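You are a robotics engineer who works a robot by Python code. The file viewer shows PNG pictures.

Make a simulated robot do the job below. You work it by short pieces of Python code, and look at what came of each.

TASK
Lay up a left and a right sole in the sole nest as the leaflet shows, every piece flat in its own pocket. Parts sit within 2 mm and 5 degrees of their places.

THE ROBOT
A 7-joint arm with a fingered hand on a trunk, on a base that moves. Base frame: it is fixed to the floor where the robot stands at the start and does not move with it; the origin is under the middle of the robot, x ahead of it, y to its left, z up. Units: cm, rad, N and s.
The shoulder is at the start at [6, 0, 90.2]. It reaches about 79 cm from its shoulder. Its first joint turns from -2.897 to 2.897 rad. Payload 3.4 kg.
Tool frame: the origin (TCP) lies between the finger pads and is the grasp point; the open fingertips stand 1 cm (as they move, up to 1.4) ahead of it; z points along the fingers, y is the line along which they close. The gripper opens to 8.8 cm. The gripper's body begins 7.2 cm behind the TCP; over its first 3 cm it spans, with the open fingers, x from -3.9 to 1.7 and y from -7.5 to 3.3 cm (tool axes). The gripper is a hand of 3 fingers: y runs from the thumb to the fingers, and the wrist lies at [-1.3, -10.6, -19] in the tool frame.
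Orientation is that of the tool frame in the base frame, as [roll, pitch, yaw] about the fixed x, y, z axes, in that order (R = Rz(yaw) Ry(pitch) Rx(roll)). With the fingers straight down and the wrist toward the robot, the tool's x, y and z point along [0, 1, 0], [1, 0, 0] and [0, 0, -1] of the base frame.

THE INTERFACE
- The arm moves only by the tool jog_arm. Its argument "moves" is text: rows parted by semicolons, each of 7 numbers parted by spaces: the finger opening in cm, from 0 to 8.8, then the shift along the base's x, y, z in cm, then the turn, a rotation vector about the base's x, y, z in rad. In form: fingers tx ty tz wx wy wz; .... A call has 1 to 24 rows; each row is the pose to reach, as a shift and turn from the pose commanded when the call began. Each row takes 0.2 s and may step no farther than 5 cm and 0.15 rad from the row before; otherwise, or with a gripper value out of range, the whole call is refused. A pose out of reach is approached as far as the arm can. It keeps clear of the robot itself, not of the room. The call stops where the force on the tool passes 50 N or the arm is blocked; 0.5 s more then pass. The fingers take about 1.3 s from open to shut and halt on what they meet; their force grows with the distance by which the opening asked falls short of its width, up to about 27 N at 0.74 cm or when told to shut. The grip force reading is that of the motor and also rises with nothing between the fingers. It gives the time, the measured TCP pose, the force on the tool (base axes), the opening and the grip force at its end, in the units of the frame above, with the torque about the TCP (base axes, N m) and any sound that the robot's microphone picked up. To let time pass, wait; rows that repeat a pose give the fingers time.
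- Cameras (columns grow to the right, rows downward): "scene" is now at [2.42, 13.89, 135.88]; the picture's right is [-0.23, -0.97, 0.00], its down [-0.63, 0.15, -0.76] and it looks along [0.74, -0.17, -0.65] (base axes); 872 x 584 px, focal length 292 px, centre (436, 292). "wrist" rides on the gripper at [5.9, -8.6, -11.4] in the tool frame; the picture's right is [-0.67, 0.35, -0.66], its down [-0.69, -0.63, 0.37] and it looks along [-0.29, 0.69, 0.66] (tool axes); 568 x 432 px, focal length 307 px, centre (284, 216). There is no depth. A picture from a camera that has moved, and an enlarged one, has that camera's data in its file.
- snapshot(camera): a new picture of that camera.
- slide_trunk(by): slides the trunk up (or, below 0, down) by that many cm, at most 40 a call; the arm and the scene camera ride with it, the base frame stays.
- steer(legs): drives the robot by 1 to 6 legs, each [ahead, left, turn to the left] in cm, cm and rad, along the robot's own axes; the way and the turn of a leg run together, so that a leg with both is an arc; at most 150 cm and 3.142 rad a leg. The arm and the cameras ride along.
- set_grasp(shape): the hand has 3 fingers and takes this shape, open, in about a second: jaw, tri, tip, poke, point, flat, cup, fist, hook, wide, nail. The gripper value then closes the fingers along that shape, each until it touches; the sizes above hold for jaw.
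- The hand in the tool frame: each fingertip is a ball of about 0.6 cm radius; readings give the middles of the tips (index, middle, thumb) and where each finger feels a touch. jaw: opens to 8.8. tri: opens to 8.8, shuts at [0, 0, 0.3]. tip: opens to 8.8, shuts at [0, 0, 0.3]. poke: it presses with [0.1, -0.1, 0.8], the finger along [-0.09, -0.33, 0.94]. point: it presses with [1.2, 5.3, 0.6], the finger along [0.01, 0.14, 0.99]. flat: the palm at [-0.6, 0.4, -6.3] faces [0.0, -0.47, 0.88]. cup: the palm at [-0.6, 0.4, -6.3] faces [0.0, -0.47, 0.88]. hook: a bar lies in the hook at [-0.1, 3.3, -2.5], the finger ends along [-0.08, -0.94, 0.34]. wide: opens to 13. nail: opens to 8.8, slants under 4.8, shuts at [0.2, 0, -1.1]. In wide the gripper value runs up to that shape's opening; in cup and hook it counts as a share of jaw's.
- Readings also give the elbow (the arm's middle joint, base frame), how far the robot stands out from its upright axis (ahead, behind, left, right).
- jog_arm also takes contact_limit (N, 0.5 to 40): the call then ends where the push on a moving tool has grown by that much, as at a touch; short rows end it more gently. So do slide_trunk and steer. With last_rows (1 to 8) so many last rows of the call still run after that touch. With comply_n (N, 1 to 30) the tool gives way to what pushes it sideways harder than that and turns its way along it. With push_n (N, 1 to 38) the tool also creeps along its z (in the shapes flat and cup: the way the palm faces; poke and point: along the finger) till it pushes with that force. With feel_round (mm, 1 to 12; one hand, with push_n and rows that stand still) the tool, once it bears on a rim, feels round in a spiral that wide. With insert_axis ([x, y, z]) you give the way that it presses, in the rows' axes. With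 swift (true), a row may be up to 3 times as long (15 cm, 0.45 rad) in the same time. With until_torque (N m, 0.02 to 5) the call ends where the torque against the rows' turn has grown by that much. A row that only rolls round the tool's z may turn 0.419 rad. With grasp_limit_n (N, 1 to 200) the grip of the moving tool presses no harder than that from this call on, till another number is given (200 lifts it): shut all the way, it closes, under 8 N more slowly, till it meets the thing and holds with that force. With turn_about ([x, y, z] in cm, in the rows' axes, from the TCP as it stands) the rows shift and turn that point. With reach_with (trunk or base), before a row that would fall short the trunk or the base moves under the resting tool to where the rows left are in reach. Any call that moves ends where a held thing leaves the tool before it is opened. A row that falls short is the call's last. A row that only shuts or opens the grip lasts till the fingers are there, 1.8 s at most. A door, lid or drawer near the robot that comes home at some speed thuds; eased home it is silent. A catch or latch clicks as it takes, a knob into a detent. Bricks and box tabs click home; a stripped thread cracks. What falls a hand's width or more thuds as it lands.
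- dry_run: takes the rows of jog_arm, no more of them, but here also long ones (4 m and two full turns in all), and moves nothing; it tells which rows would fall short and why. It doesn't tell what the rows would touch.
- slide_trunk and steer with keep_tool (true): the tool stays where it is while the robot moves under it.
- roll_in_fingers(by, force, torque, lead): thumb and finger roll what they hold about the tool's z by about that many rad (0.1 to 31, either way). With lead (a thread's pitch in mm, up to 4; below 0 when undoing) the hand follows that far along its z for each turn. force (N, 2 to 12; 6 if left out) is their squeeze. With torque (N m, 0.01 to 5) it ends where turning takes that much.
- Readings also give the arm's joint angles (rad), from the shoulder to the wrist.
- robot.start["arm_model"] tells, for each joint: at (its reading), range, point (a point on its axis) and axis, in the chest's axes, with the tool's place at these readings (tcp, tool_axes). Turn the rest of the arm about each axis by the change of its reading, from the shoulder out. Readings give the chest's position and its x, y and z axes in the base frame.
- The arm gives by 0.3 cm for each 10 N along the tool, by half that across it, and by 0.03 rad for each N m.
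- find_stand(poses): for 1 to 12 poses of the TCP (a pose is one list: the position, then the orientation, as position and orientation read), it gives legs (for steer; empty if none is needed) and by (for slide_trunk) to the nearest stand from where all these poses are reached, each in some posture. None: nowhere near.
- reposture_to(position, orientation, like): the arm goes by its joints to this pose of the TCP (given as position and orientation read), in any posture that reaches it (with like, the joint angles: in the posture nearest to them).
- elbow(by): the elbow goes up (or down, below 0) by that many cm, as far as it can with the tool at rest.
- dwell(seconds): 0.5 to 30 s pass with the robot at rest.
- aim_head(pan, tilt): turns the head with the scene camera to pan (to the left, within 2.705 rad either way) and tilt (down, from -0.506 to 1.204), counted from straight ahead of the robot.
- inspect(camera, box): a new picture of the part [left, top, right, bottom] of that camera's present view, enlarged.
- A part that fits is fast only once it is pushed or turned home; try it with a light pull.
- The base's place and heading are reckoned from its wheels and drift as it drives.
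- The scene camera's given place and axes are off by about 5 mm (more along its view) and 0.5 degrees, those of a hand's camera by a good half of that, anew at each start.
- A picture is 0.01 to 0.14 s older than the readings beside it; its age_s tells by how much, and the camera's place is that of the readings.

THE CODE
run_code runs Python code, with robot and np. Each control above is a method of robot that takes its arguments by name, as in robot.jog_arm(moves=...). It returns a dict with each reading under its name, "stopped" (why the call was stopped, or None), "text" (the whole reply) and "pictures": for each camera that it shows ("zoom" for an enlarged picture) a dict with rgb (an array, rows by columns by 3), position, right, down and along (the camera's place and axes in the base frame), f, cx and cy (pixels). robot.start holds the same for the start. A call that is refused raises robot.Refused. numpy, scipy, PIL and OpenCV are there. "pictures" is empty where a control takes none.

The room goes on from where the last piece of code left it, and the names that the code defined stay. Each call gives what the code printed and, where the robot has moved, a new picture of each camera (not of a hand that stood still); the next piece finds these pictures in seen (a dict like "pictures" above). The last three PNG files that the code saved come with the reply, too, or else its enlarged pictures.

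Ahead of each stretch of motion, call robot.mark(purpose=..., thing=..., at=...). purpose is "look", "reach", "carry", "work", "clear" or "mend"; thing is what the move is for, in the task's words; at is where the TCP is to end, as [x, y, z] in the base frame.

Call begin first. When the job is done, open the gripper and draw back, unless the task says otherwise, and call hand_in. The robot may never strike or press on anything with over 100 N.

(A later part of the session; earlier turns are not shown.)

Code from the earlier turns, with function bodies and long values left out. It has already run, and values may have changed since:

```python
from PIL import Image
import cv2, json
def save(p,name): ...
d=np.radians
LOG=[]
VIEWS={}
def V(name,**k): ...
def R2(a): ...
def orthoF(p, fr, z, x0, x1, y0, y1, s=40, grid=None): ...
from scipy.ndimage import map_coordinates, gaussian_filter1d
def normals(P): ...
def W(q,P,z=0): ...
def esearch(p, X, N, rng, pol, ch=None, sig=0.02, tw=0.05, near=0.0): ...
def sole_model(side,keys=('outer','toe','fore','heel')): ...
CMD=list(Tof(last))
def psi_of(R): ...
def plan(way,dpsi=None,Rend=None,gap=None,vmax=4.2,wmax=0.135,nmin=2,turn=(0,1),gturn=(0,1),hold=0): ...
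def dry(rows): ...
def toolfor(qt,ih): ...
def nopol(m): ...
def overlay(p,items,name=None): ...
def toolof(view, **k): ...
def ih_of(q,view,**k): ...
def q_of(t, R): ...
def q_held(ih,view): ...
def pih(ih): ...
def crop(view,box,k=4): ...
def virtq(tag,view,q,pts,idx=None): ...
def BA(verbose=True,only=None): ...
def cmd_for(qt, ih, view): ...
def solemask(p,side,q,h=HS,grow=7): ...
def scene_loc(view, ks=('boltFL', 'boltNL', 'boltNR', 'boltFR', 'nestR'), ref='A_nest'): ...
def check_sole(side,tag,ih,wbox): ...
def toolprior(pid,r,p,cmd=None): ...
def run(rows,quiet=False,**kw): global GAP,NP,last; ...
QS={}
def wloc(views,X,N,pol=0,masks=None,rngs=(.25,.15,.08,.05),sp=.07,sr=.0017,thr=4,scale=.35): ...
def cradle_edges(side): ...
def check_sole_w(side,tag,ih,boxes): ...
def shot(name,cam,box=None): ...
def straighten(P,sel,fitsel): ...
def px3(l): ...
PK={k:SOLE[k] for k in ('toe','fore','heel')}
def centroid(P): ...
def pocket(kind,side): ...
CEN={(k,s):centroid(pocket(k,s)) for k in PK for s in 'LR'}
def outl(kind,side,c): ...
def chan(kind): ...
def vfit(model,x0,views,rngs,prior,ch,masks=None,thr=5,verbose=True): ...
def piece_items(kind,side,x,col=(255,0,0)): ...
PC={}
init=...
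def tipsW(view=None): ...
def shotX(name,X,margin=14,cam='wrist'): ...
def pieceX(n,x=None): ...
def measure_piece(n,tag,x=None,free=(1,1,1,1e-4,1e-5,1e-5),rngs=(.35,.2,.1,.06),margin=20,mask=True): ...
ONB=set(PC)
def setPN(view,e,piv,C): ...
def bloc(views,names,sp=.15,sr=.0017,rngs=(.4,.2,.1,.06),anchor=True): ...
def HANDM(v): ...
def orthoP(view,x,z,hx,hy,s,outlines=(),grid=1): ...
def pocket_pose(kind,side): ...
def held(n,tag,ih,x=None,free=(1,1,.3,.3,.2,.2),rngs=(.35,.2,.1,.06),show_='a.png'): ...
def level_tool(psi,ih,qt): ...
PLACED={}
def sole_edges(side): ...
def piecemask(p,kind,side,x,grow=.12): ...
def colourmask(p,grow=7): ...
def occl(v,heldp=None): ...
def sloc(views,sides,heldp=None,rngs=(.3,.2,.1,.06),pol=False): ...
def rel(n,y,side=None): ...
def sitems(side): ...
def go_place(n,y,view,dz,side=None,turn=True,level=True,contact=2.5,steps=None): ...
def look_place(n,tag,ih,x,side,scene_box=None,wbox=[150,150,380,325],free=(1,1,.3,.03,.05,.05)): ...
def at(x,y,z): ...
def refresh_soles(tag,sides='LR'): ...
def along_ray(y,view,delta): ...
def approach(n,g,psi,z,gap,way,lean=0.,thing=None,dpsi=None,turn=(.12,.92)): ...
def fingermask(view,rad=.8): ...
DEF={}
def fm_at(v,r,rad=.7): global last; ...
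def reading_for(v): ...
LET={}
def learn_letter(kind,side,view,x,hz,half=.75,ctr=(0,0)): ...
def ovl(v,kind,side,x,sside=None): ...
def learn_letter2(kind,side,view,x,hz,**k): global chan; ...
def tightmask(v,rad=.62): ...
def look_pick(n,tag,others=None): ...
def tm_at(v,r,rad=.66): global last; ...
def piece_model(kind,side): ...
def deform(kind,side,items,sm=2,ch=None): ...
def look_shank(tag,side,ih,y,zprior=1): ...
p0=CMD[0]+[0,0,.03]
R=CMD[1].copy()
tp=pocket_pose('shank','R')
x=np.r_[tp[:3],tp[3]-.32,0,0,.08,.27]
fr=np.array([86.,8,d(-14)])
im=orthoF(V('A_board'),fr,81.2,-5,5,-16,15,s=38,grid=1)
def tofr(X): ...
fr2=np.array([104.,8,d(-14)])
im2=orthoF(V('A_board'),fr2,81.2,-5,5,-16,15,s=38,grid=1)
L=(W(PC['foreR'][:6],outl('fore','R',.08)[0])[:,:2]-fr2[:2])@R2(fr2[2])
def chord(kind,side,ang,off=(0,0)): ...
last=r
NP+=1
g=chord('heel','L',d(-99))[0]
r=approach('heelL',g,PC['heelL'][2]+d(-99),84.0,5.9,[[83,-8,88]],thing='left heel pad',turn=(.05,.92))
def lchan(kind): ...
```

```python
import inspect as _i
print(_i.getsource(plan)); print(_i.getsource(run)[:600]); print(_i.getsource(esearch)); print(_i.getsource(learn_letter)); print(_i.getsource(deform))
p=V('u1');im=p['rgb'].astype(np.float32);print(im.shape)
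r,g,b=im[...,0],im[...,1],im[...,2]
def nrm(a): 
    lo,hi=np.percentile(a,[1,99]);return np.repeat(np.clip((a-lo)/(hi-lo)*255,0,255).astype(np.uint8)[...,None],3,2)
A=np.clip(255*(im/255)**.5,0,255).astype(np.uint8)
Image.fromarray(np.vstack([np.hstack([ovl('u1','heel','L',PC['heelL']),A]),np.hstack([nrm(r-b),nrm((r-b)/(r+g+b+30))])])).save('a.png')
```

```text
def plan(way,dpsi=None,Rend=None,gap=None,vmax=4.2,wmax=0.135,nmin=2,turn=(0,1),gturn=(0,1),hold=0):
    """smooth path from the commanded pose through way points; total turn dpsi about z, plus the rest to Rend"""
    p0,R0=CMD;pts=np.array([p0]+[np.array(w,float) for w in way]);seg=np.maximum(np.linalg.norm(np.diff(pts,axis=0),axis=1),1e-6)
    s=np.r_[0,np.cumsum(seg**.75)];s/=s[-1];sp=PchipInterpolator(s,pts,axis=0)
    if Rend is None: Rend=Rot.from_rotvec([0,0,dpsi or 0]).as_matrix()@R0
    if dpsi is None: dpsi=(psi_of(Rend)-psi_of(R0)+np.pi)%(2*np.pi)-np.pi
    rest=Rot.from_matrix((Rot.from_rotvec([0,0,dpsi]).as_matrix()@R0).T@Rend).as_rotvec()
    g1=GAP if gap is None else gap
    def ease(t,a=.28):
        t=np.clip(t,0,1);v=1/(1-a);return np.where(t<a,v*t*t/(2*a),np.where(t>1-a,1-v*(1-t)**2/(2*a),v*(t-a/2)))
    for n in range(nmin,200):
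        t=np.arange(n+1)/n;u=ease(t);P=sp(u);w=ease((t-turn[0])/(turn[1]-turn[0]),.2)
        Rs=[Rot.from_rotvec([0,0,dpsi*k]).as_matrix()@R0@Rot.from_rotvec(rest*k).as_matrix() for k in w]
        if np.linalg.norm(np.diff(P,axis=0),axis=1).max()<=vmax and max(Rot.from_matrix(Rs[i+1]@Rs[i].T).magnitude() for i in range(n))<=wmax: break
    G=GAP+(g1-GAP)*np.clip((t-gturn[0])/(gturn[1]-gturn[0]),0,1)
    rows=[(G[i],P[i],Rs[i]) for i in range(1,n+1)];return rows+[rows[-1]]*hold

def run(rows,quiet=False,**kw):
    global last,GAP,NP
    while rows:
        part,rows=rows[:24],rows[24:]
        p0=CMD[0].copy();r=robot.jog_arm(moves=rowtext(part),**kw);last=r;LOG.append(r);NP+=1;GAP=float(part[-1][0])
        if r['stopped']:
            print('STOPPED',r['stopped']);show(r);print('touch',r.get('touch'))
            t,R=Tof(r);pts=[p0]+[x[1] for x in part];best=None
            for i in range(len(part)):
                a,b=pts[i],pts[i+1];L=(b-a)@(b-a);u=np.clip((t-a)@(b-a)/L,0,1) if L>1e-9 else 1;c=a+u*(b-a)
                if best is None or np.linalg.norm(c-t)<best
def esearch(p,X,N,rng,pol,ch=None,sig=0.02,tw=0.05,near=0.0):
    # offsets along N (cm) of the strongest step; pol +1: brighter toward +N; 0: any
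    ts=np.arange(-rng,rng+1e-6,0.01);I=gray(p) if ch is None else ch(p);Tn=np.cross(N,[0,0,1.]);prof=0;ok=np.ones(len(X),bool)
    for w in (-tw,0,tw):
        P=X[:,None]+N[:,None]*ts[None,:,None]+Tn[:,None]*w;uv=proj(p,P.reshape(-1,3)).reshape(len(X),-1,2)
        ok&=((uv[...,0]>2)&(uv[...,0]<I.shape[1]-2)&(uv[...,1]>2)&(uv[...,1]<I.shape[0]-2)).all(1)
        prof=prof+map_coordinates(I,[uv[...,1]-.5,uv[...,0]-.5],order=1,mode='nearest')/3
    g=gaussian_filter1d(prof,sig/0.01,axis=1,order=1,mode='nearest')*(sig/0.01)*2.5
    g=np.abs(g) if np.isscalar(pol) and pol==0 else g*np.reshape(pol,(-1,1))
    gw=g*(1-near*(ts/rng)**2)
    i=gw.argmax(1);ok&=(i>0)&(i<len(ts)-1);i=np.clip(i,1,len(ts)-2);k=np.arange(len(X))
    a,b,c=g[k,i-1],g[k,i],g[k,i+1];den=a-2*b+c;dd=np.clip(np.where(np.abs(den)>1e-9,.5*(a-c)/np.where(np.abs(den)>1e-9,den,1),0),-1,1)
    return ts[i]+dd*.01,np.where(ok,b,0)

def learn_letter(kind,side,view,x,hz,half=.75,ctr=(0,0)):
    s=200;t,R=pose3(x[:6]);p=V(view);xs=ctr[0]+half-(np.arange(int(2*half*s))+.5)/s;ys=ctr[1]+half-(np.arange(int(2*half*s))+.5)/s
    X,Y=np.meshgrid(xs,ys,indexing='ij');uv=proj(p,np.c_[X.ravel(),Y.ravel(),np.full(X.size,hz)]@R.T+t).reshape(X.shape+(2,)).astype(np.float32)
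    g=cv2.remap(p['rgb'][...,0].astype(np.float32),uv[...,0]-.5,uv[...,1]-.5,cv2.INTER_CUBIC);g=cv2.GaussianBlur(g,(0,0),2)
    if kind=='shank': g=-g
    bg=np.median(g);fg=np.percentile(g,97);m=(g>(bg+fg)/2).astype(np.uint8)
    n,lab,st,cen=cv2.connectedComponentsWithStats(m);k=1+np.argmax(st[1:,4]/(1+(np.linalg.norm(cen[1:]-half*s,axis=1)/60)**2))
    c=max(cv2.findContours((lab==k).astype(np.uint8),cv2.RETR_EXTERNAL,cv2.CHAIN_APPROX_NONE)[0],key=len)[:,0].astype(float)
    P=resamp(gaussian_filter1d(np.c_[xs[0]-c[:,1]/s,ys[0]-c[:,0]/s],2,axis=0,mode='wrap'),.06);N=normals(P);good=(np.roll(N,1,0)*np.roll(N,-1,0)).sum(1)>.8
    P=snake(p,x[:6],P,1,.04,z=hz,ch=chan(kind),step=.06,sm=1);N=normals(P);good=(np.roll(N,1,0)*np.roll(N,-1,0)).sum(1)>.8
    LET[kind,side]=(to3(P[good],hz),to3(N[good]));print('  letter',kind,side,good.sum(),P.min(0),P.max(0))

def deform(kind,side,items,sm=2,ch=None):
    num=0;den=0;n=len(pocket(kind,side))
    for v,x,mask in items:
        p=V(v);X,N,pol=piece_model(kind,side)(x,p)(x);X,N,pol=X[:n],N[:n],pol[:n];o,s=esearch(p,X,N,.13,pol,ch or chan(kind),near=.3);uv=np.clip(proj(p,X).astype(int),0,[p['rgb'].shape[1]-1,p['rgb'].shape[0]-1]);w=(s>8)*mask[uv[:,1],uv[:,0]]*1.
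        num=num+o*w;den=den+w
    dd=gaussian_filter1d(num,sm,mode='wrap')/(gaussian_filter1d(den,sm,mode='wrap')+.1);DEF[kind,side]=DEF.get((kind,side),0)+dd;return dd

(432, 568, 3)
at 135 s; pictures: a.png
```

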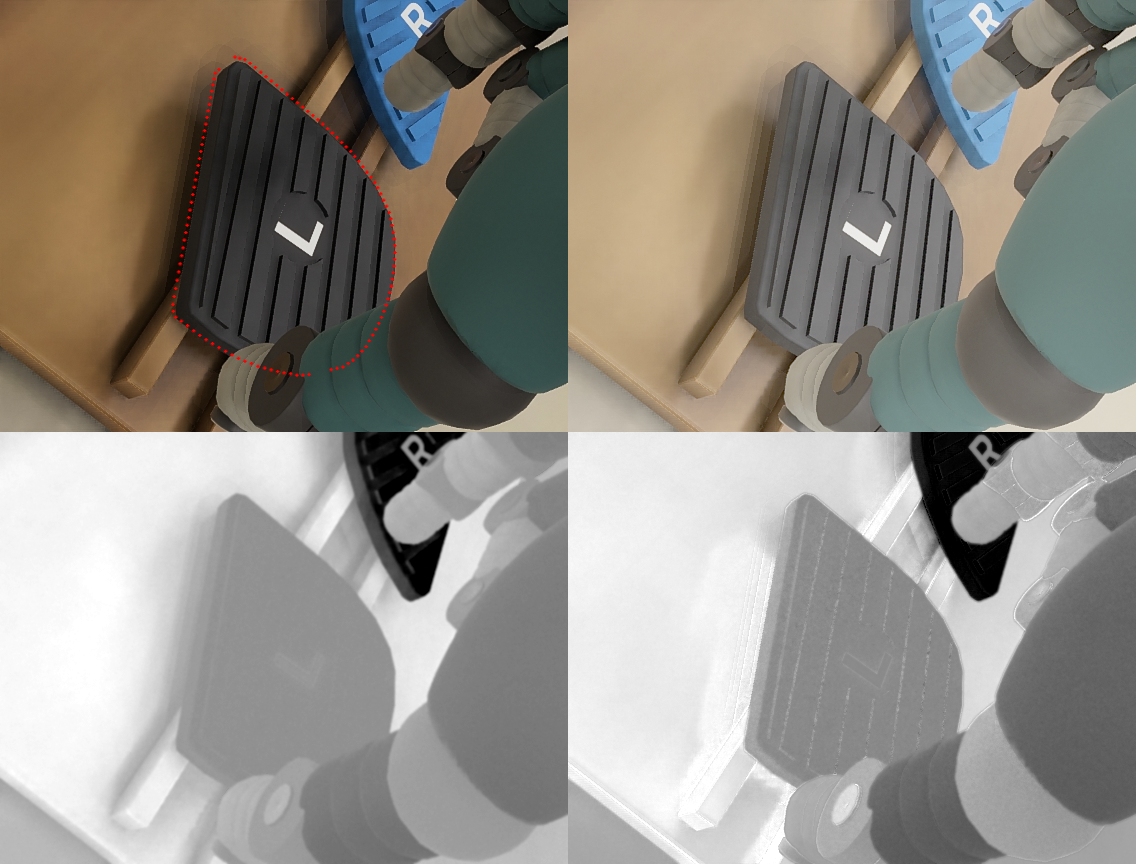

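```python
HEELMODE=['wood']
def chan(kind):
    def f(p):
        im=p['rgb'].astype(np.float32);r,g,b=im[...,0],im[...,1],im[...,2];s=r+g+b+30
        if kind in('toe','fore'): return 200*(b-r)/s
        if kind=='plug': return 300*(r-b)/s
        if kind=='shank': return 400*((r+2*g)/3-b)/s
        if HEELMODE[0]=='wood': return 300*(b-r)/s-0.25*np.maximum(np.minimum(b,g)-100,0)
        return -40*np.log(np.maximum(r,1)+10)
    return f
print(LET.keys(),DEF.keys())
y=vfit(piece_model('heel','L'),PC['heelL'],[V('u1')],(.35,.2,.1,.06),[1,1,1,1e-6,1e-6,1e-6,1e-6,1e-6],chan('heel'),masks=[tightmask('u1',.72)])
print(y[:2]-PC['heelL'][:2],np.degrees(y[2]-PC['heelL'][2]))
y2=vfit(piece_model('heel','L'),y,[V('u1')],(.2,.1,.06),[1,1,1,1e-6,1e-6,1e-6,1,1],chan('heel'),masks=[tightmask('u1',.72)])
Image.fromarray(np.hstack([ovl('u1','heel','L',y),ovl('u1','heel','L',y2)])).resize((1704,648),Image.LANCZOS).save('a.png')
```

```text
dict_keys([('shank', 'R')]) dict_keys([])
  vfit [88.576 18.475 -0.086 81.66   0.     0.     0.078  0.52 ] n [89] of 120 medres [0.013]
[-0.08  0.1 ] 0.03125754087642106
  vfit [88.601 18.438 -0.085 81.66   0.     0.     0.117  0.55 ] n [91] of 120 medres [0.007]
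at 135 s; pictures: a.png
```

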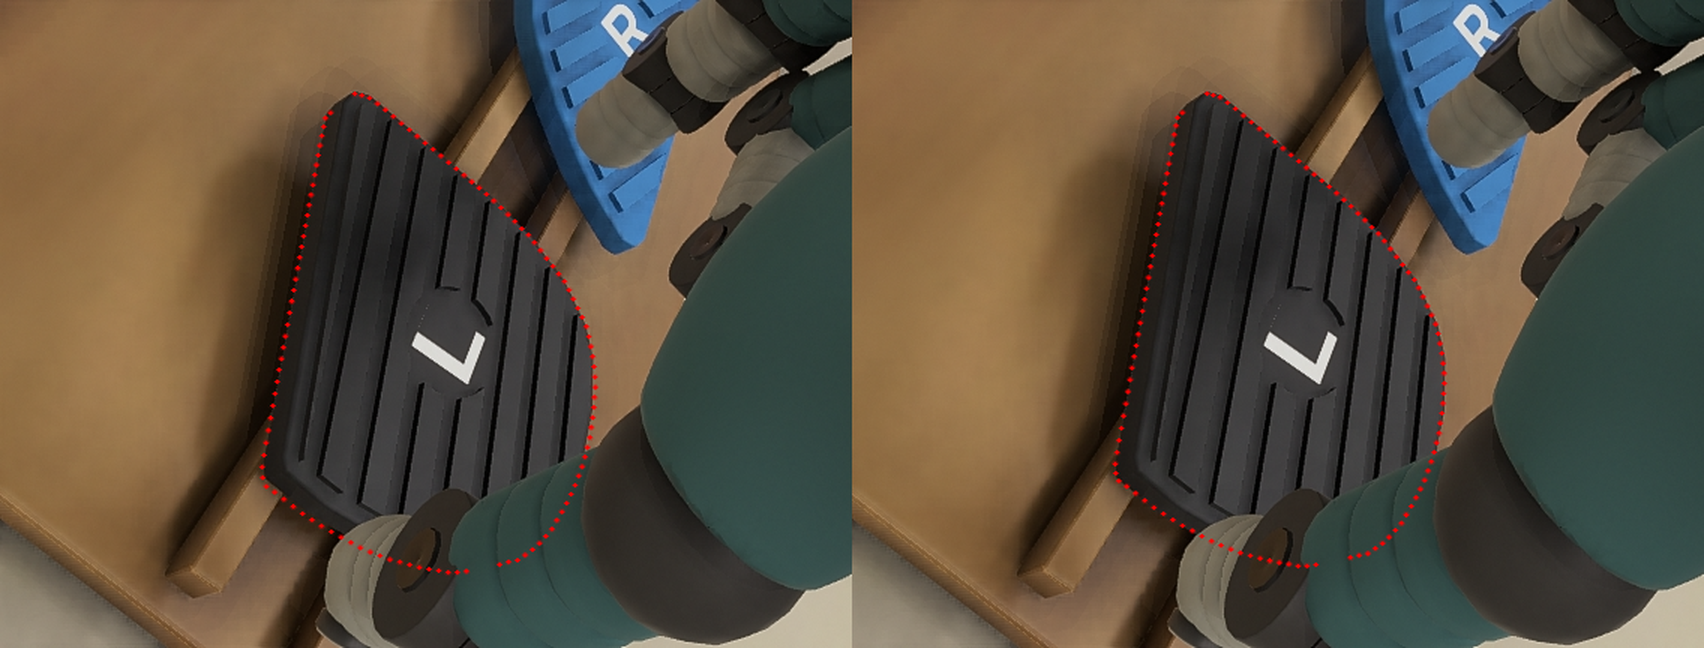

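```python
print(last['text']); print(chord('heel','L',d(-99)))
yH=y2.copy()
t,Rt=toolof('u1');print(t,np.degrees(psi_of(Rt)))
print(W(yH[:6],np.array([[0.03,0.19]])))
print([k for k in last.keys()])
P0,N=outl('heel','L',0);print(P0.min(0),P0.max(0))
```

```text
time_s: 135.4
position: [88.81, 18.55, 84.06]
orientation: [3.139, -0.002, -0.238]
force: [0.9, -0.3, 0.6]
ft_torque: [0.0, 0.02, 0.0]
finger_gap: 5.96
grasp_force: 0.2
shape: tip
fingertips: [[0.0, 3.44, 0.24], [-0.78, -0.34, -3.9], [-0.08, -3.55, 0.3]]
joint angles: [0.503, 0.635, 0.796, 1.449, -0.801, 1.81, 2.595]
elbow: [67.18, 9.18, 109.82]
joints allow a turn about the tool's z of: [0.698, -1.745]
trunk travel left (down, up): [-37.5, 21.5]
robot x, y, heading: [44.13, 5.43, 0.43]
stands out: [58.9, 26.0, 27.3, 27.6]
chest position: [44.13, 5.56, 90.16]
chest axes: [[0.9086, 0.4176, 0.0001], [-0.4176, 0.9086, -0.0004], [-0.0003, 0.0004, 1.0]]
head pan, tilt: [-0.227, 0.71]
(array([0.03, 0.19]), np.float64(5.0568463868279565), np.float64(-4.2), np.float64(6.6))
[88.77 18.57 84.01] -103.7046833912426
[[88.65 18.62 81.66]]
['stopped', 'text', 'time_s', 'position', 'orientation', 'force', 'ft_torque', 'finger_gap', 'grasp_force', 'shape', 'fingertips', 'joint angles', 'elbow', "joints allow a turn about the tool's z of", 'trunk travel left (down, up)', 'robot x, y, heading', 'stands out', 'chest position', 'chest axes', 'head pan, tilt', 'pictures']
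[-2.72 -2.65] [2.82 2.76]
at 135 s; pictures: none, as the robot has not moved
```

```python
import matplotlib
print(PK.keys(), CEN)
from PIL import ImageDraw
def plot_sole(side,extra=[],name='a.png',s=70):
    X,N,pol=sole_model(side)(np.array([0,0,0,0,0,0.]))
    im=Image.new('RGB',(int(24*s),int(10*s)),'white');dr=ImageDraw.Draw(im)
    f=lambda p:((p[0]+12)*s,(5-p[1])*s)
    for p in X: 
        u,v=f(p);dr.ellipse([u-1.5,v-1.5,u+1.5,v+1.5],fill='gray')
    for k in PK:
        P=pocket(k,side);dr.line([f(p) for p in np.vstack([P,P[:1]])],fill='blue')
    for c,r in extra:
        u,v=f(c);dr.ellipse([u-r*s,v-r*s,u+r*s,v+r*s],outline='red')
    for i in range(-11,12): dr.text(f((i,-4.7)),str(i),fill='black')
    im.save(name)
ex=[]
for k,a in (('heel',-99),('fore',-95),('toe',-20)):
    c,w,_,_=chord(k,'L',d(a));u=np.array([np.cos(d(a)),np.sin(d(a))])
    for sg in (-1,1): ex+= [(CEN[k,'L']+c+sg*u*(w/2+.4),.6),(CEN[k,'L']+c+sg*u*(w/2+.78),.1)]
plot_sole('L',ex)
```

```text
dict_keys(['toe', 'fore', 'heel', 'shank', 'plug']) {('toe', 'L'): array([ 7.01, -0.41]), ('toe', 'R'): array([7.01, 0.41]), ('fore', 'L'): array([ 3.06, -0.17]), ('fore', 'R'): array([3.06, 0.17]), ('heel', 'L'): array([-6.84,  0.03]), ('heel', 'R'): array([-6.84, -0.03]), ('shank', 'L'): array([-1.63, -0.08]), ('shank', 'R'): array([-1.63,  0.08]), ('plug', 'L'): array([-7.5,  0.2]), ('plug', 'R'): array([-7.5, -0.2])}
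at 135 s; pictures: a.png
```

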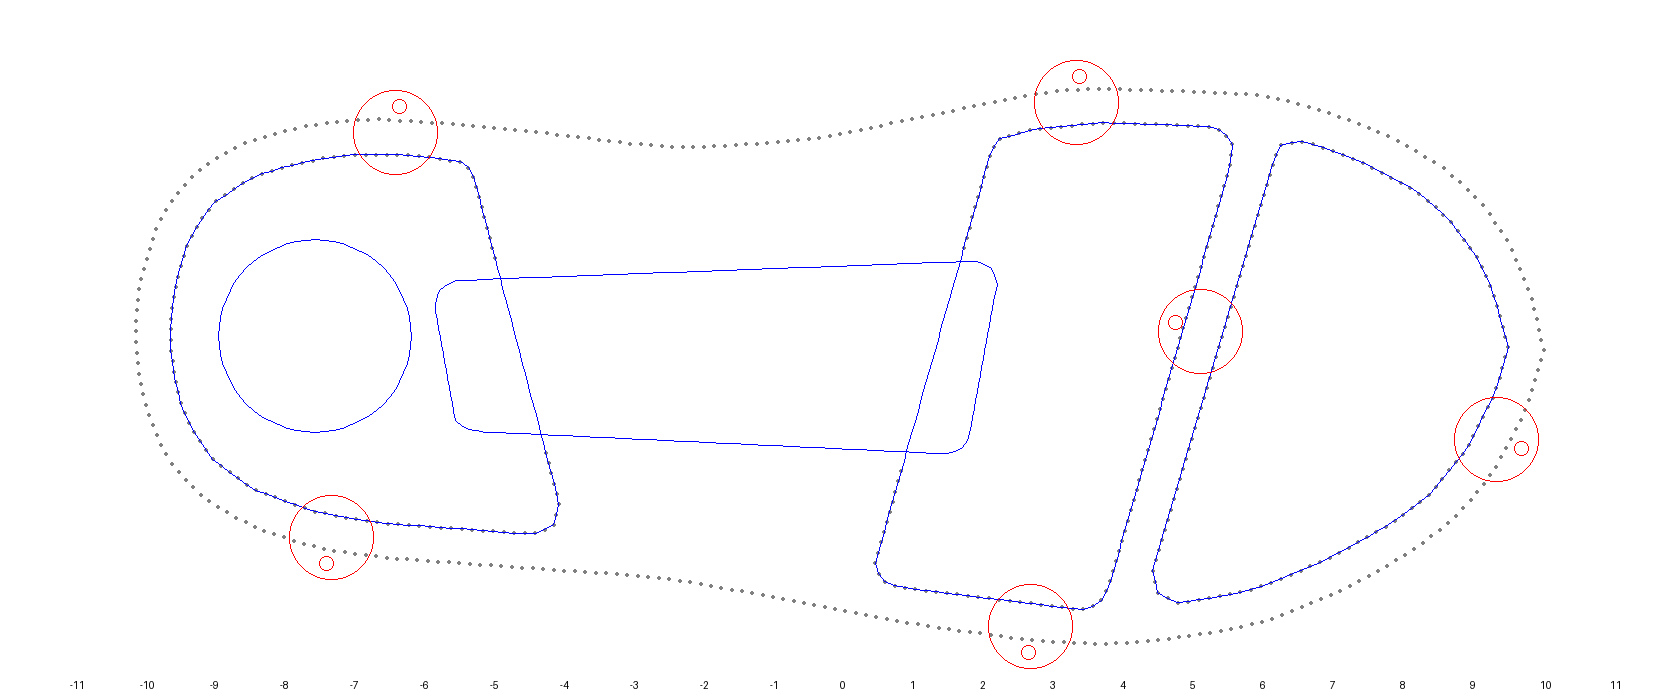

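```python
robot.mark(purpose='reach',thing='left heel pad',at=[88.65,18.57,81.95])
e=np.array([88.66,18.57,81.95])
rows=[(5.9,np.array([88.69,18.57,83.2]),CMD[1]),(5.9,np.array([88.66,18.57,82.45]),CMD[1]),(5.9,np.array([88.66,18.57,82.1]),CMD[1]),(5.9,e,CMD[1])]
r=run(rows,contact_limit=3)
shot('u2f','wrist');shotX('u2',pieceX('heelL',yH),20)
y=vfit(piece_model('heel','L'),yH,[V('u2')],(.35,.2,.1,.06),[1,1,1,1e-6,1e-6,1e-6,1e-6,1e-6],chan('heel'),masks=[tightmask('u2',.72)])
pih(ih_of(y[:6],'u2'));save(dict(rgb=ovl('u2','heel','L',y)),'a.png')
```

```text
stopped=None; time_s=136.8; position=[88.65, 18.74, 82.11]; orientation=[3.139, -0.002, -0.238]; force=[0.0, -0.3, 0.1]; ft_torque=[0.01, -0.06, -0.02]; finger_gap=5.96; grasp_force=0.1; fingertips=[[0.0, 3.44, 0.24], [-0.78, -0.34, -3.9], [-0.08, -3.55, 0.3]]; joint angles=[0.497, 0.653, 0.78, 1.484, -0.805, 1.765, 2.625]; robot x, y, heading=[44.13, 5.43, 0.43]; chest position=[44.14, 5.56, 90.16]
   meas-cmd [-0.01  0.17  0.16] [-3.   -1.32  5.9 ] elbow [67.47, 9.22, 109.51] touch None
  vfit [88.677 18.539 -0.088 81.66   0.     0.     0.117  0.55 ] n [77] of 120 medres [0.011]
  in hand [0.04 0.07 0.35] [-179.81   -0.05   -8.64]
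at 137 s; pictures: scene, wrist, a.png
```

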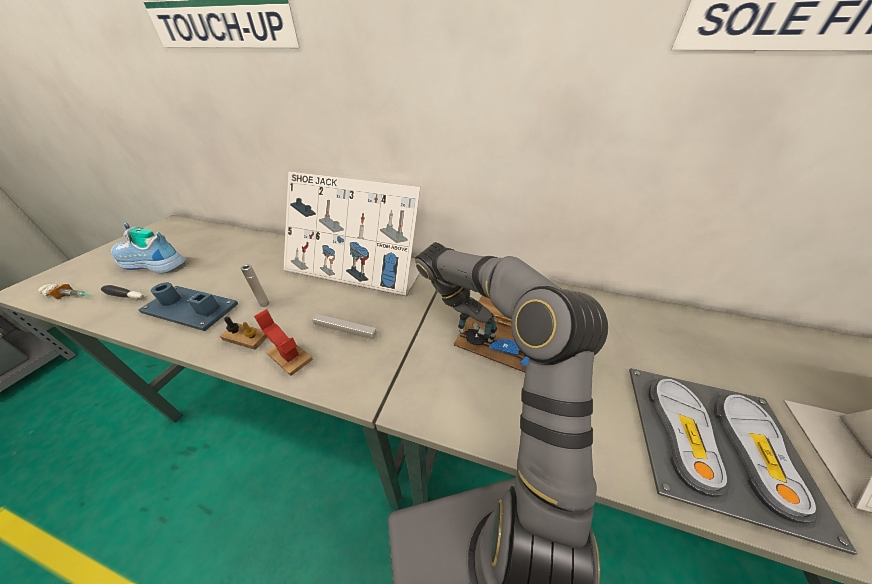

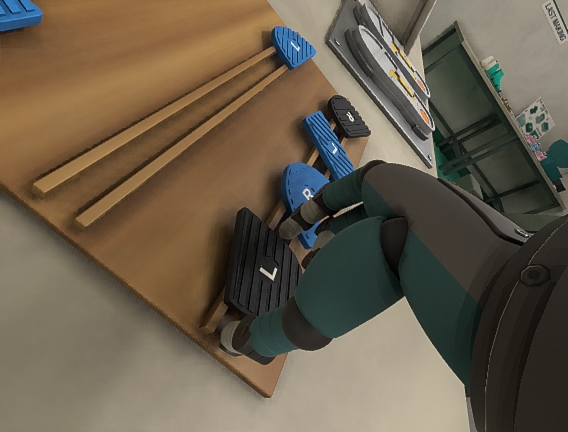

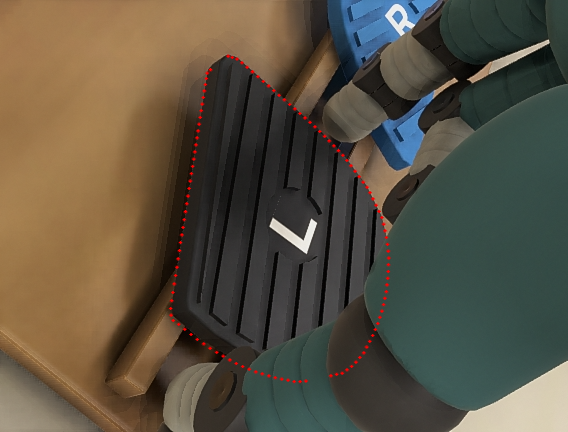

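```python
yH2=y.copy()
e=CMD[0]-[0,0,.1]
r=run([(5.7,e,CMD[1]),(0.,e,CMD[1])],grasp_limit_n=5)
shot('u3f','wrist');shotX('u3',pieceX('heelL',yH2),20)
y=vfit(piece_model('heel','L'),yH2,[V('u3')],(.35,.2,.1,.06),[1,1,1,1e-6,.05,.05,1e-6,1e-6],chan('heel'),masks=[tightmask('u3',.72)])
pih(ih_of(y[:6],'u3'));save(dict(rgb=ovl('u3','heel','L',y)),'a.png')
```

```text
stopped=None; time_s=138.3; position=[88.8, 18.72, 81.91]; orientation=[3.139, -0.002, -0.238]; force=[0.4, 1.2, -0.1]; ft_torque=[-0.01, -0.01, 0.02]; finger_gap=4.56; grasp_force=4.8; fingertips=[[-0.01, 2.77, 0.35], [-0.63, -0.3, -4.39], [-0.03, -3.14, 0.24]]; joint angles=[0.496, 0.656, 0.778, 1.484, -0.806, 1.763, 2.625]; robot x, y, heading=[44.13, 5.43, 0.43]; chest position=[44.14, 5.56, 90.16]
   meas-cmd [0.14 0.15 0.06] [-3.   -1.32  5.9 ] elbow [67.47, 9.22, 109.51] touch [[0.02, 2.4, 0.3], None, [0.12, -2.58, 0.18]]
  vfit [88.691 18.579 -0.102 81.66   0.008 -0.013  0.117  0.55 ] n [65] of 120 medres [0.005]
  in hand [-0.02  0.04  0.2 ] [-179.29    0.59   -7.88]
at 138 s; pictures: scene, wrist, a.png
```

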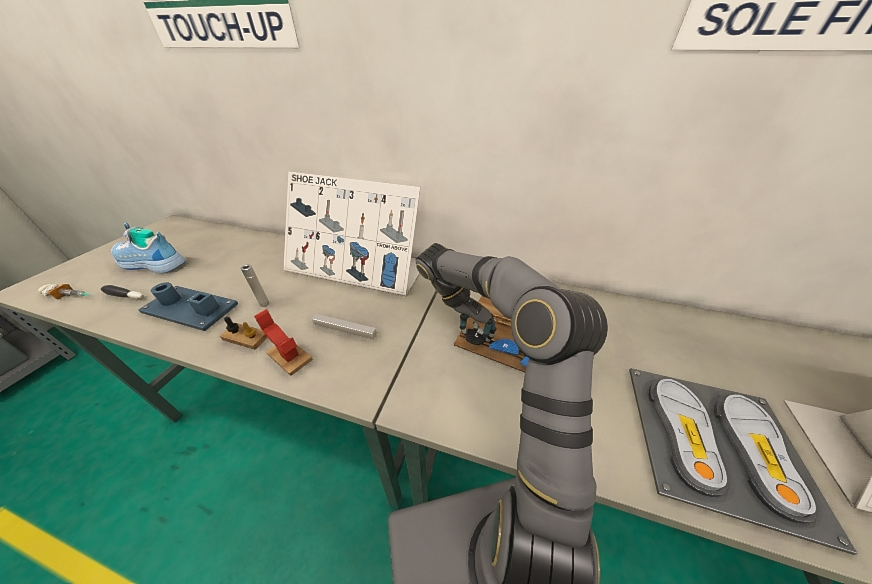

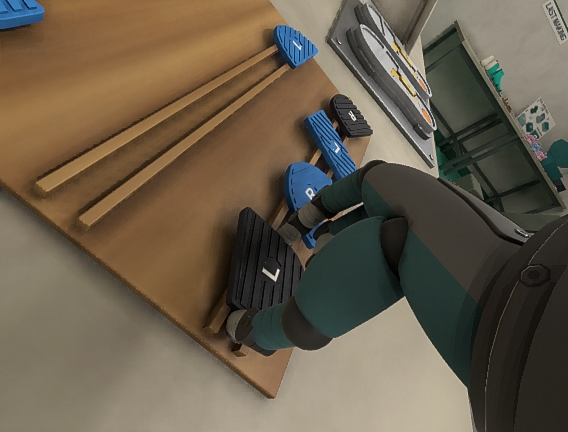

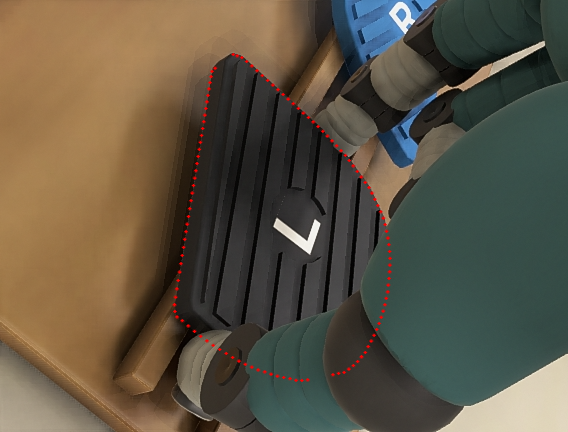

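```python
yH3=y.copy();ihH=ih_of(y[:6],'u3')
learn_letter2('heel','L','u3',yH3,0.1,half=.85)
y=vfit(piece_model('heel','L'),yH3,[V('u3')],(.1,.06),[1,1,1,1e-6,.05,.05,1e-6,1e-6],chan('heel'),masks=[tightmask('u3',.72)])
pih(ih_of(y[:6],'u3'))
y_=vfit(piece_model('heel','L'),yH,[V('u1')],(.1,.06),[1,1,1,1e-6,1e-6,1e-6,1e-6,1e-6],chan('heel'),masks=[tightmask('u1',.72)])
save(dict(rgb=ovl('u3','heel','L',y)),'b.png')
refresh_soles('u3s');print(QS)
tp=pocket_pose('heel','L');qt=np.array([tp[0],tp[1],tp[2],tp[3]+.55+1.3,0,0]);tn,Rn=toolfor(qt,ihH);print(tn,np.degrees(psi_of(Rn)),Rn)
```

```text
letter heel L 39 [-0.46 -0.32] [0.53 0.4 ]
  vfit [88.691 18.579 -0.101 81.66   0.007 -0.013  0.117  0.55 ] n [104] of 159 medres [0.003]
  in hand [-0.02  0.04  0.2 ] [-179.32    0.6    -7.91]
  vfit [88.596 18.434 -0.084 81.66   0.     0.     0.117  0.55 ] n [130] of 159 medres [0.008]
  bolts 2 res 0.1
  sole L moved [-0.  0.] -0.0 from nest [-0.05  0.05] -0.07
  sole R moved [-0.  0.] -0.0 from nest [-0.04  0.08] 0.26
{'L': array([ 73.79, -21.36,  -0.06,  82.72]), 'R': array([ 72.68, -32.62,  -0.13,  82.72])}
[ 66.99 -20.85  84.77] -101.56177345298805 [[ 0.98 -0.2  -0.01]
 [-0.2  -0.98 -0.01]
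 [-0.01  0.01 -1.  ]]
at 138 s; pictures: b.png
```

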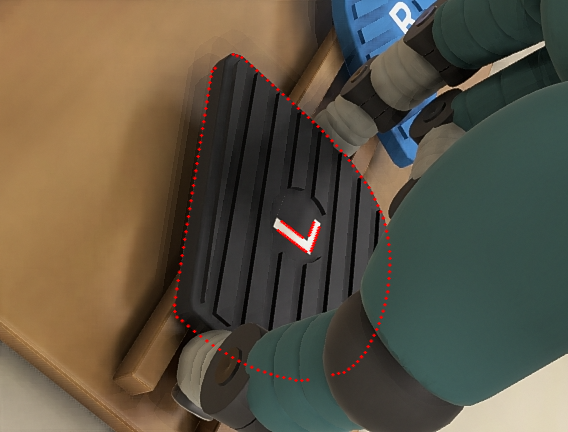

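```python
def carry(n,ih,thing,dz=1.1,way=None,dpsi=None,turn=(.15,.9),zc=87.5):
    k,s=init[n][:2];tp=pocket_pose(k,s);qt=np.array([tp[0],tp[1],tp[2],tp[3]+.55+dz,0,0]);tn,Rn=toolfor(qt,ih)
    robot.mark(purpose='carry',thing=thing,at=[float(tn[0]),float(tn[1]),float(tn[2]-dz)])
    p0=CMD[0].copy();u=(tn-p0);u[2]=0;L=np.linalg.norm(u);u/=L
    w=way or [np.r_[(p0+u*L*.5)[:2],zc]]
    rows=[(0.,p0+[0,0,.6],CMD[1])];c0=[CMD[0].copy(),CMD[1].copy()];CMD[0]=p0+[0,0,.6]
    rows+=plan([p0+u*.8+[0,0,2.4]]+w+[tn-u*1.2+[0,0,1.3],tn],Rend=Rn,dpsi=dpsi,gap=0.,turn=turn,vmax=3.8);CMD[0]=c0[0]
    rows=[(0.,p,R) for g,p,R in rows];print('rows',len(rows));rr=dry(rows)
    if 'every row' in rr['text']: return run(rows)
r=carry('heelL',ihH,'left heel pad')
HEELMODE[0]='white'
y=look_place('heelL','u4',ihH,yH3,'L',free=(1,1,.3,.03,.05,.05))
```

```text
rows 24
DRY every row is in reach
fingertips at the last pose, as now bent (base frame): [[66.5, -23.6, 84.4], [66.4, -20.4, 89.1], [67.6, -17.8, 84.4]]
stopped=None; time_s=143.7; position=[66.85, -20.96, 84.55]; orientation=[3.128, 0.01, -0.202]; force=[0.1, -0.4, -0.1]; ft_torque=[0.02, 0.0, 0.02]; finger_gap=4.59; grasp_force=5.2; fingertips=[[-0.01, 2.77, 0.35], [-0.77, -0.19, -4.84], [-0.02, -3.12, 0.26]]; joint angles=[1.332, -0.237, 0.115, 2.34, -0.757, 0.803, 1.464]; robot x, y, heading=[44.13, 5.43, 0.43]; chest position=[44.25, 5.38, 90.06]
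   meas-cmd [-0.14 -0.11 -0.02] [ 0.38  1.51 -0.09] elbow [48.2, 10.27, 116.38] touch [[0.13, 2.34, 0.35], None, [0.04, -2.61, 0.31]]
  fit [-0.    -0.001  0.003  0.     0.     0.   ] n [309, 88] of 728 medres [0.004, 0.002]
  sloc u4f [-0.18 -0.09  0.1 ] [ 0.77 -0.02  0.5 ]
  vfit [ 66.796 -20.996  -0.062  84.469  -0.015   0.009   0.117   0.55 ] n [94] of 159 medres [0.003]
  REL heelL: along -0.158 left -0.118 turn 0.14 deg tilt [-0.85  0.5 ]  bottom over sole top 1.20
  in hand [0.02 0.01 0.2 ] [179.74   0.2   -8.05]
at 144 s; pictures: scene, wrist, a.png
```

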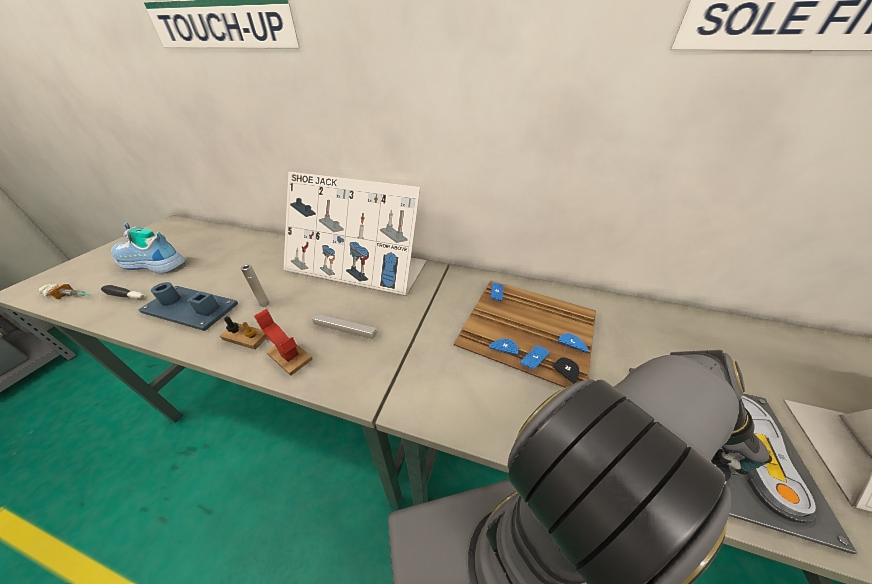

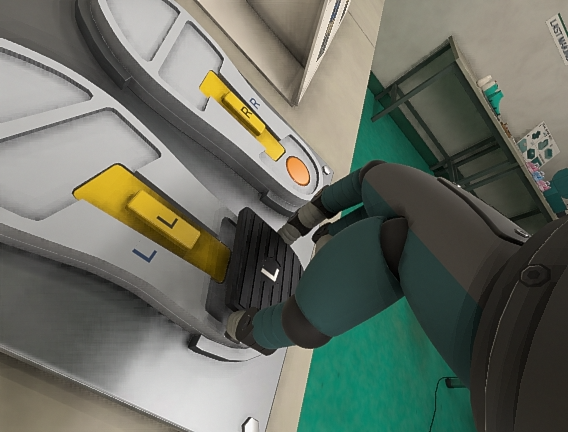

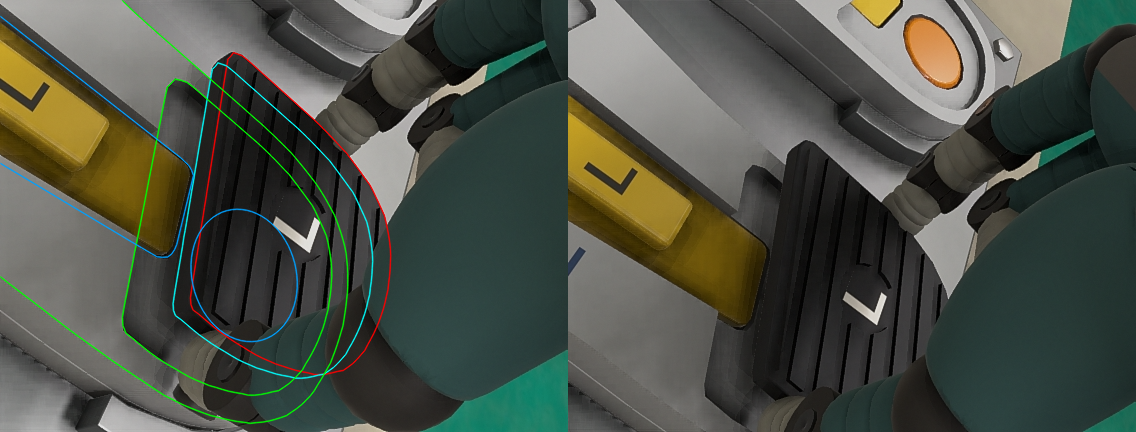

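```python
CMD0=CMD[0].copy()
r=go_place('heelL',y,'u4',0.85,contact=2.5,steps=((.6,.35),(1,.75),(1,1)))
ihH=ih_of(y[:6],'u4')
y=look_place('heelL','u5',ihH,y,'L',free=(1,1,.3,.03,.05,.05))
```

```text
shift [0.16 0.11 0.  ] turn [ 0.85 -0.5  -0.14]
stopped=None; time_s=144.7; position=[67.08, -20.87, 83.76]; orientation=[3.139, 0.004, -0.201]; force=[-0.6, 0.6, -0.6]; ft_torque=[-0.02, 0.0, 0.0]; finger_gap=4.59; grasp_force=4.7; fingertips=[[-0.01, 2.77, 0.35], [-0.77, -0.19, -4.84], [-0.02, -3.12, 0.26]]; joint angles=[1.332, -0.22, 0.115, 2.347, -0.759, 0.782, 1.482]; robot x, y, heading=[44.13, 5.43, 0.43]; chest position=[44.25, 5.38, 90.06]
   meas-cmd [-0.07 -0.13  0.04] [-4.88  2.17  3.2 ] elbow [48.33, 9.96, 116.6] touch [[0.11, 2.41, 0.27], None, [0.09, -2.66, 0.3]]
  fit [-0.001  0.004  0.003  0.001 -0.    -0.   ] n [305, 79] of 728 medres [0.003, 0.002]
  sloc u5f [-0.17 -0.12  0.16] [ 2.03 -1.24 -1.36]
  vfit [ 66.992 -20.924  -0.052  83.68   -0.009  -0.008   0.117   0.55 ] n [95] of 159 medres [0.003]
  REL heelL: along 0.034 left -0.033 turn 0.71 deg tilt [-0.49 -0.44]  bottom over sole top 0.41
  in hand [0.01 0.02 0.21] [179.56   0.66  -8.66]
at 145 s; pictures: scene, wrist, a.png
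```

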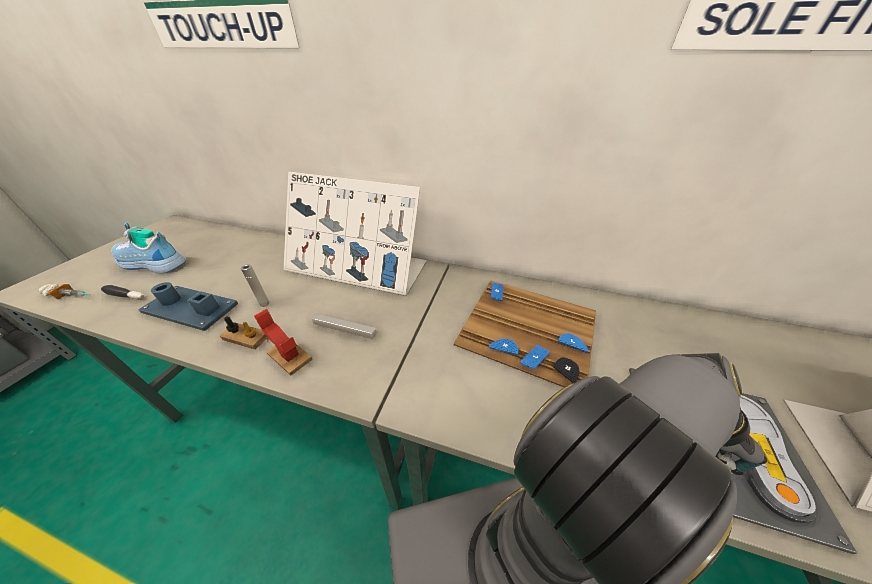

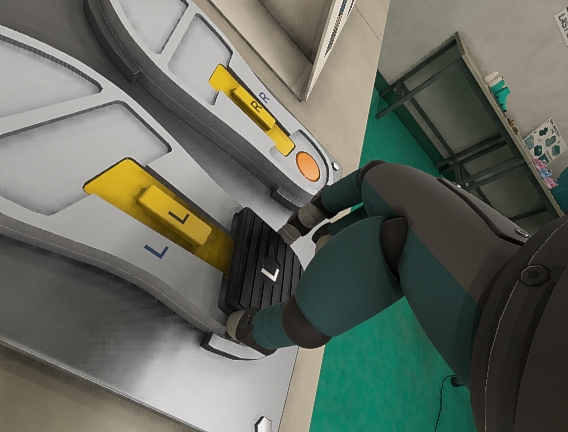

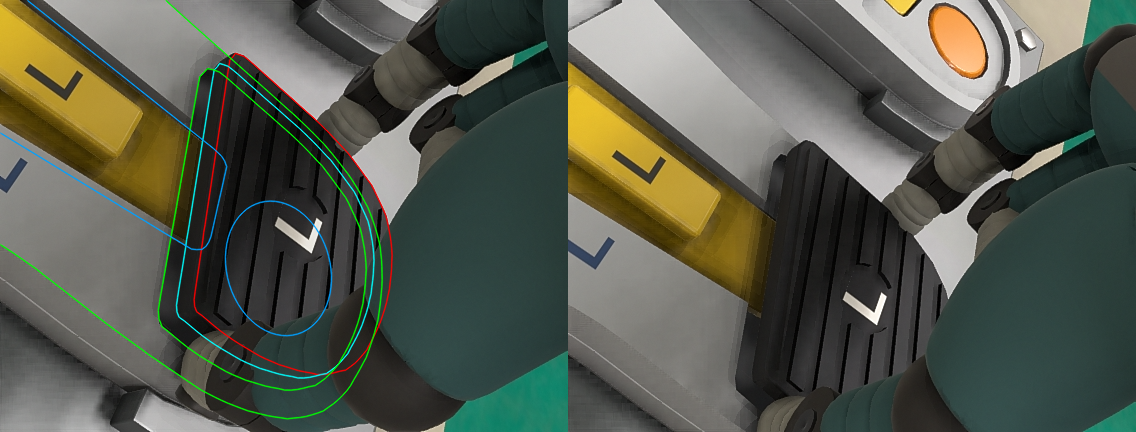

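```python
x=y.copy();x[:6]=q_held(ihH,'u5');rel('heelL',x)
A=V('u4z')['rgb'];B=V('u5z')['rgb']
def letter_px(im,box):
    g=im[box[1]:box[3],box[0]:box[2]].min(2).astype(float);w=np.clip(g-120,0,60);Y,X=np.mgrid[:g.shape[0],:g.shape[1]];m=w.sum();cx,cy=(w*X).sum()/m,(w*Y).sum()/m
    C=np.cov(np.c_[X.ravel(),Y.ravel()].T,aweights=w.ravel());return cx+box[0],cy+box[1],np.degrees(.5*np.arctan2(2*C[0,1],C[0,0]-C[1,1]))
print(letter_px(A,[265,280,330,335]),letter_px(B,[265,280,330,335]))
r=go_place('heelL',x,'u5',0.75,contact=2.,steps=((1,.15),(1,.35),(1,.55),(1,.75),(1,1)))
shot('u6f','wrist');shot('u6z','wrist',[150,150,380,325]);x[:6]=q_held(ihH,'u6f');sloc(['u6f','u6z'],'L',('heel','L',x));x[:6]=q_held(ihH,'u6f');rel('heelL',x)
print(letter_px(V('u6z')['rgb'],[265,280,330,335]))
Image.fromarray(np.hstack([overlay(V('u6z'),piece_items('heel','L',x)+sitems('L')),V('u6z')['rgb']])).save('a.png')
```

```text
REL heelL: along 0.044 left -0.023 turn 0.10 deg tilt [-0.28  0.02]  bottom over sole top 0.42
(np.float64(301.188501452885), np.float64(308.01739310917395), np.float64(13.943432245513385)) (np.float64(298.9431274693284), np.float64(307.13658418243574), np.float64(17.35738422151648))
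  shift [-0.04  0.02  0.  ] turn [ 0.28 -0.02 -0.1 ]
STOPPED stopped in row 4: the force on the tool changed by as much as was asked; the commanded pose now lies on the row's line, as far along as the tool got
stopped=stopped in row 4: the force on the tool changed by as much as was asked; the commanded pose now lies on the row's line, as far along as the tool got; time_s=146.0; position=[67.16, -20.78, 83.65]; orientation=[-3.137, 0.004, -0.203]; force=[-0.8, -0.6, 1.6]; ft_torque=[-0.01, 0.0, 0.0]; finger_gap=4.61; grasp_force=5.5; fingertips=[[-0.01, 2.77, 0.35], [-0.77, -0.19, -4.84], [-0.02, -3.12, 0.26]]; joint angles=[1.328, -0.213, 0.112, 2.344, -0.752, 0.784, 1.473]; robot x, y, heading=[44.13, 5.43, 0.43]; chest position=[44.24, 5.38, 90.06]
touch [[0.09, 2.53, 0.4], None, [0.1, -2.79, 0.41]]
  fit [ 0.     0.004  0.011  0.002  0.    -0.   ] n [307, 76] of 728 medres [0.003, 0.002]
  sloc u6f [-0.18 -0.12  0.11] [2.99 0.66 0.96]
  REL heelL: along 0.082 left 0.002 turn 0.11 deg tilt [0.23 0.08]  bottom over sole top 0.28
(np.float64(301.07105316765126), np.float64(307.92800977795883), np.float64(14.236439529838869))
at 146 s; pictures: scene, wrist, a.png
```

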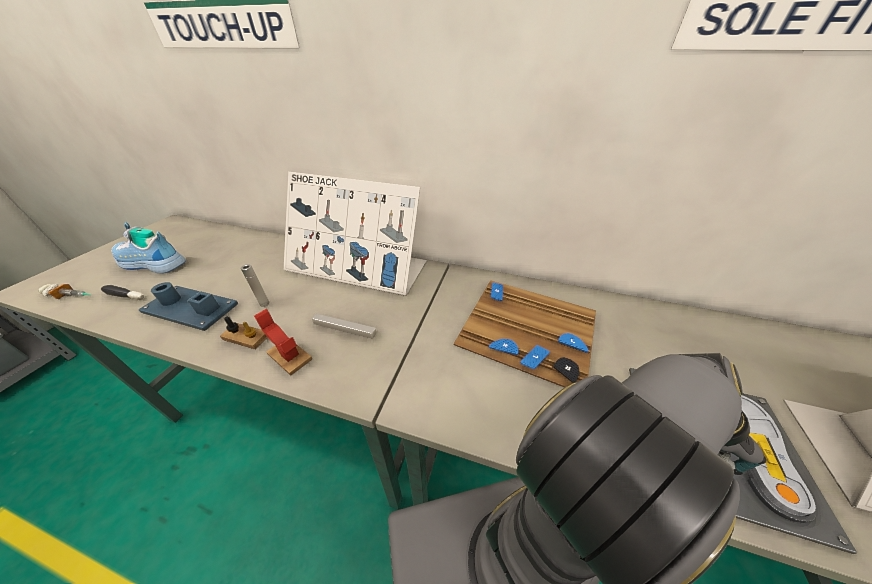

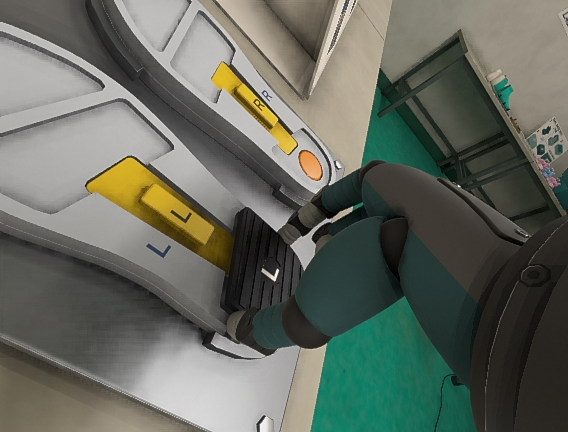

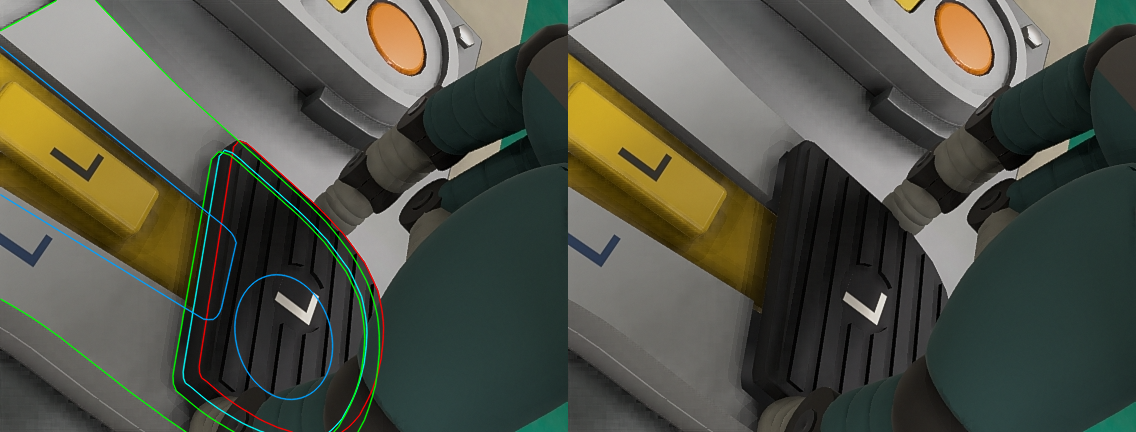

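```python
h=QS['L'][2];sh=np.r_[R2(h)@np.array([-.075,0]),.07]
e=CMD[0]+sh
r=run([(0.,e,CMD[1])])
shot('u7f','wrist');shot('u7z','wrist',[150,150,380,325]);x[:6]=q_held(ihH,'u7f');sloc(['u7f','u7z'],'L',('heel','L',x));x[:6]=q_held(ihH,'u7f');dv,da=rel('heelL',x)
if np.abs(dv).max()<.05:
    robot.mark(purpose='clear',thing='left heel pad',at=[float(v) for v in CMD[0]])
    r=run([(5.15,e,CMD[1])])
    shot('u8f','wrist');shot('u8z','wrist',[150,150,380,325]);sloc(['u8f','u8z'],'L',('heel','L',x))
    tp=pocket_pose('heel','L');xs=np.array([tp[0],tp[1],tp[2],tp[3]-.3+.55,0,0,.117,.55])
    Image.fromarray(np.hstack([overlay(V('u8z'),piece_items('heel','L',xs)),V('u8z')['rgb']])).save('a.png')
```

```text
stopped=None; time_s=146.4; position=[67.1, -20.63, 83.81]; orientation=[-3.137, 0.004, -0.203]; force=[-0.2, -1.0, -0.2]; ft_torque=[-0.01, 0.0, 0.04]; finger_gap=4.55; grasp_force=5.5; fingertips=[[-0.01, 2.77, 0.35], [-0.77, -0.19, -4.84], [-0.02, -3.12, 0.26]]; joint angles=[1.328, -0.218, 0.11, 2.347, -0.749, 0.785, 1.47]; robot x, y, heading=[44.13, 5.43, 0.43]; chest position=[44.25, 5.38, 90.06]
   meas-cmd [0.04 0.1  0.07] [-2.76  1.14  2.92] elbow [48.42, 10.13, 116.62] touch [[0.07, 2.46, 0.4], None, [0.11, -2.65, 0.3]]
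  fit [ 0.     0.001  0.006  0.001  0.    -0.   ] n [340, 117] of 728 medres [0.003, 0.003]
  sloc u7f [-0.12 -0.14  0.02] [2.28 0.48 7.59]
  REL heelL: along 0.043 left 0.015 turn 0.49 deg tilt [0.22 0.07]  bottom over sole top 0.30
stopped=None; time_s=147.5; position=[67.09, -20.62, 83.84]; orientation=[-3.137, 0.004, -0.203]; force=[-0.2, 0.2, 0.4]; ft_torque=[0.0, -0.02, -0.02]; finger_gap=5.18; grasp_force=0.1; fingertips=[[-0.01, 3.12, 0.25], [-0.67, -0.32, -4.44], [-0.02, -3.31, 0.21]]; joint angles=[1.328, -0.22, 0.11, 2.347, -0.749, 0.785, 1.47]; robot x, y, heading=[44.13, 5.43, 0.43]; chest position=[44.25, 5.38, 90.07]
   meas-cmd [0.03 0.11 0.1 ] [-2.76  1.14  2.92] elbow [48.42, 10.13, 116.62] touch None
  fit [0.    0.    0.004 0.001 0.    0.   ] n [334, 121] of 728 medres [0.003, 0.003]
  sloc u8f [-0.14 -0.12  0.06] [1.4  0.44 7.68]
at 148 s; pictures: scene, wrist, a.png
```

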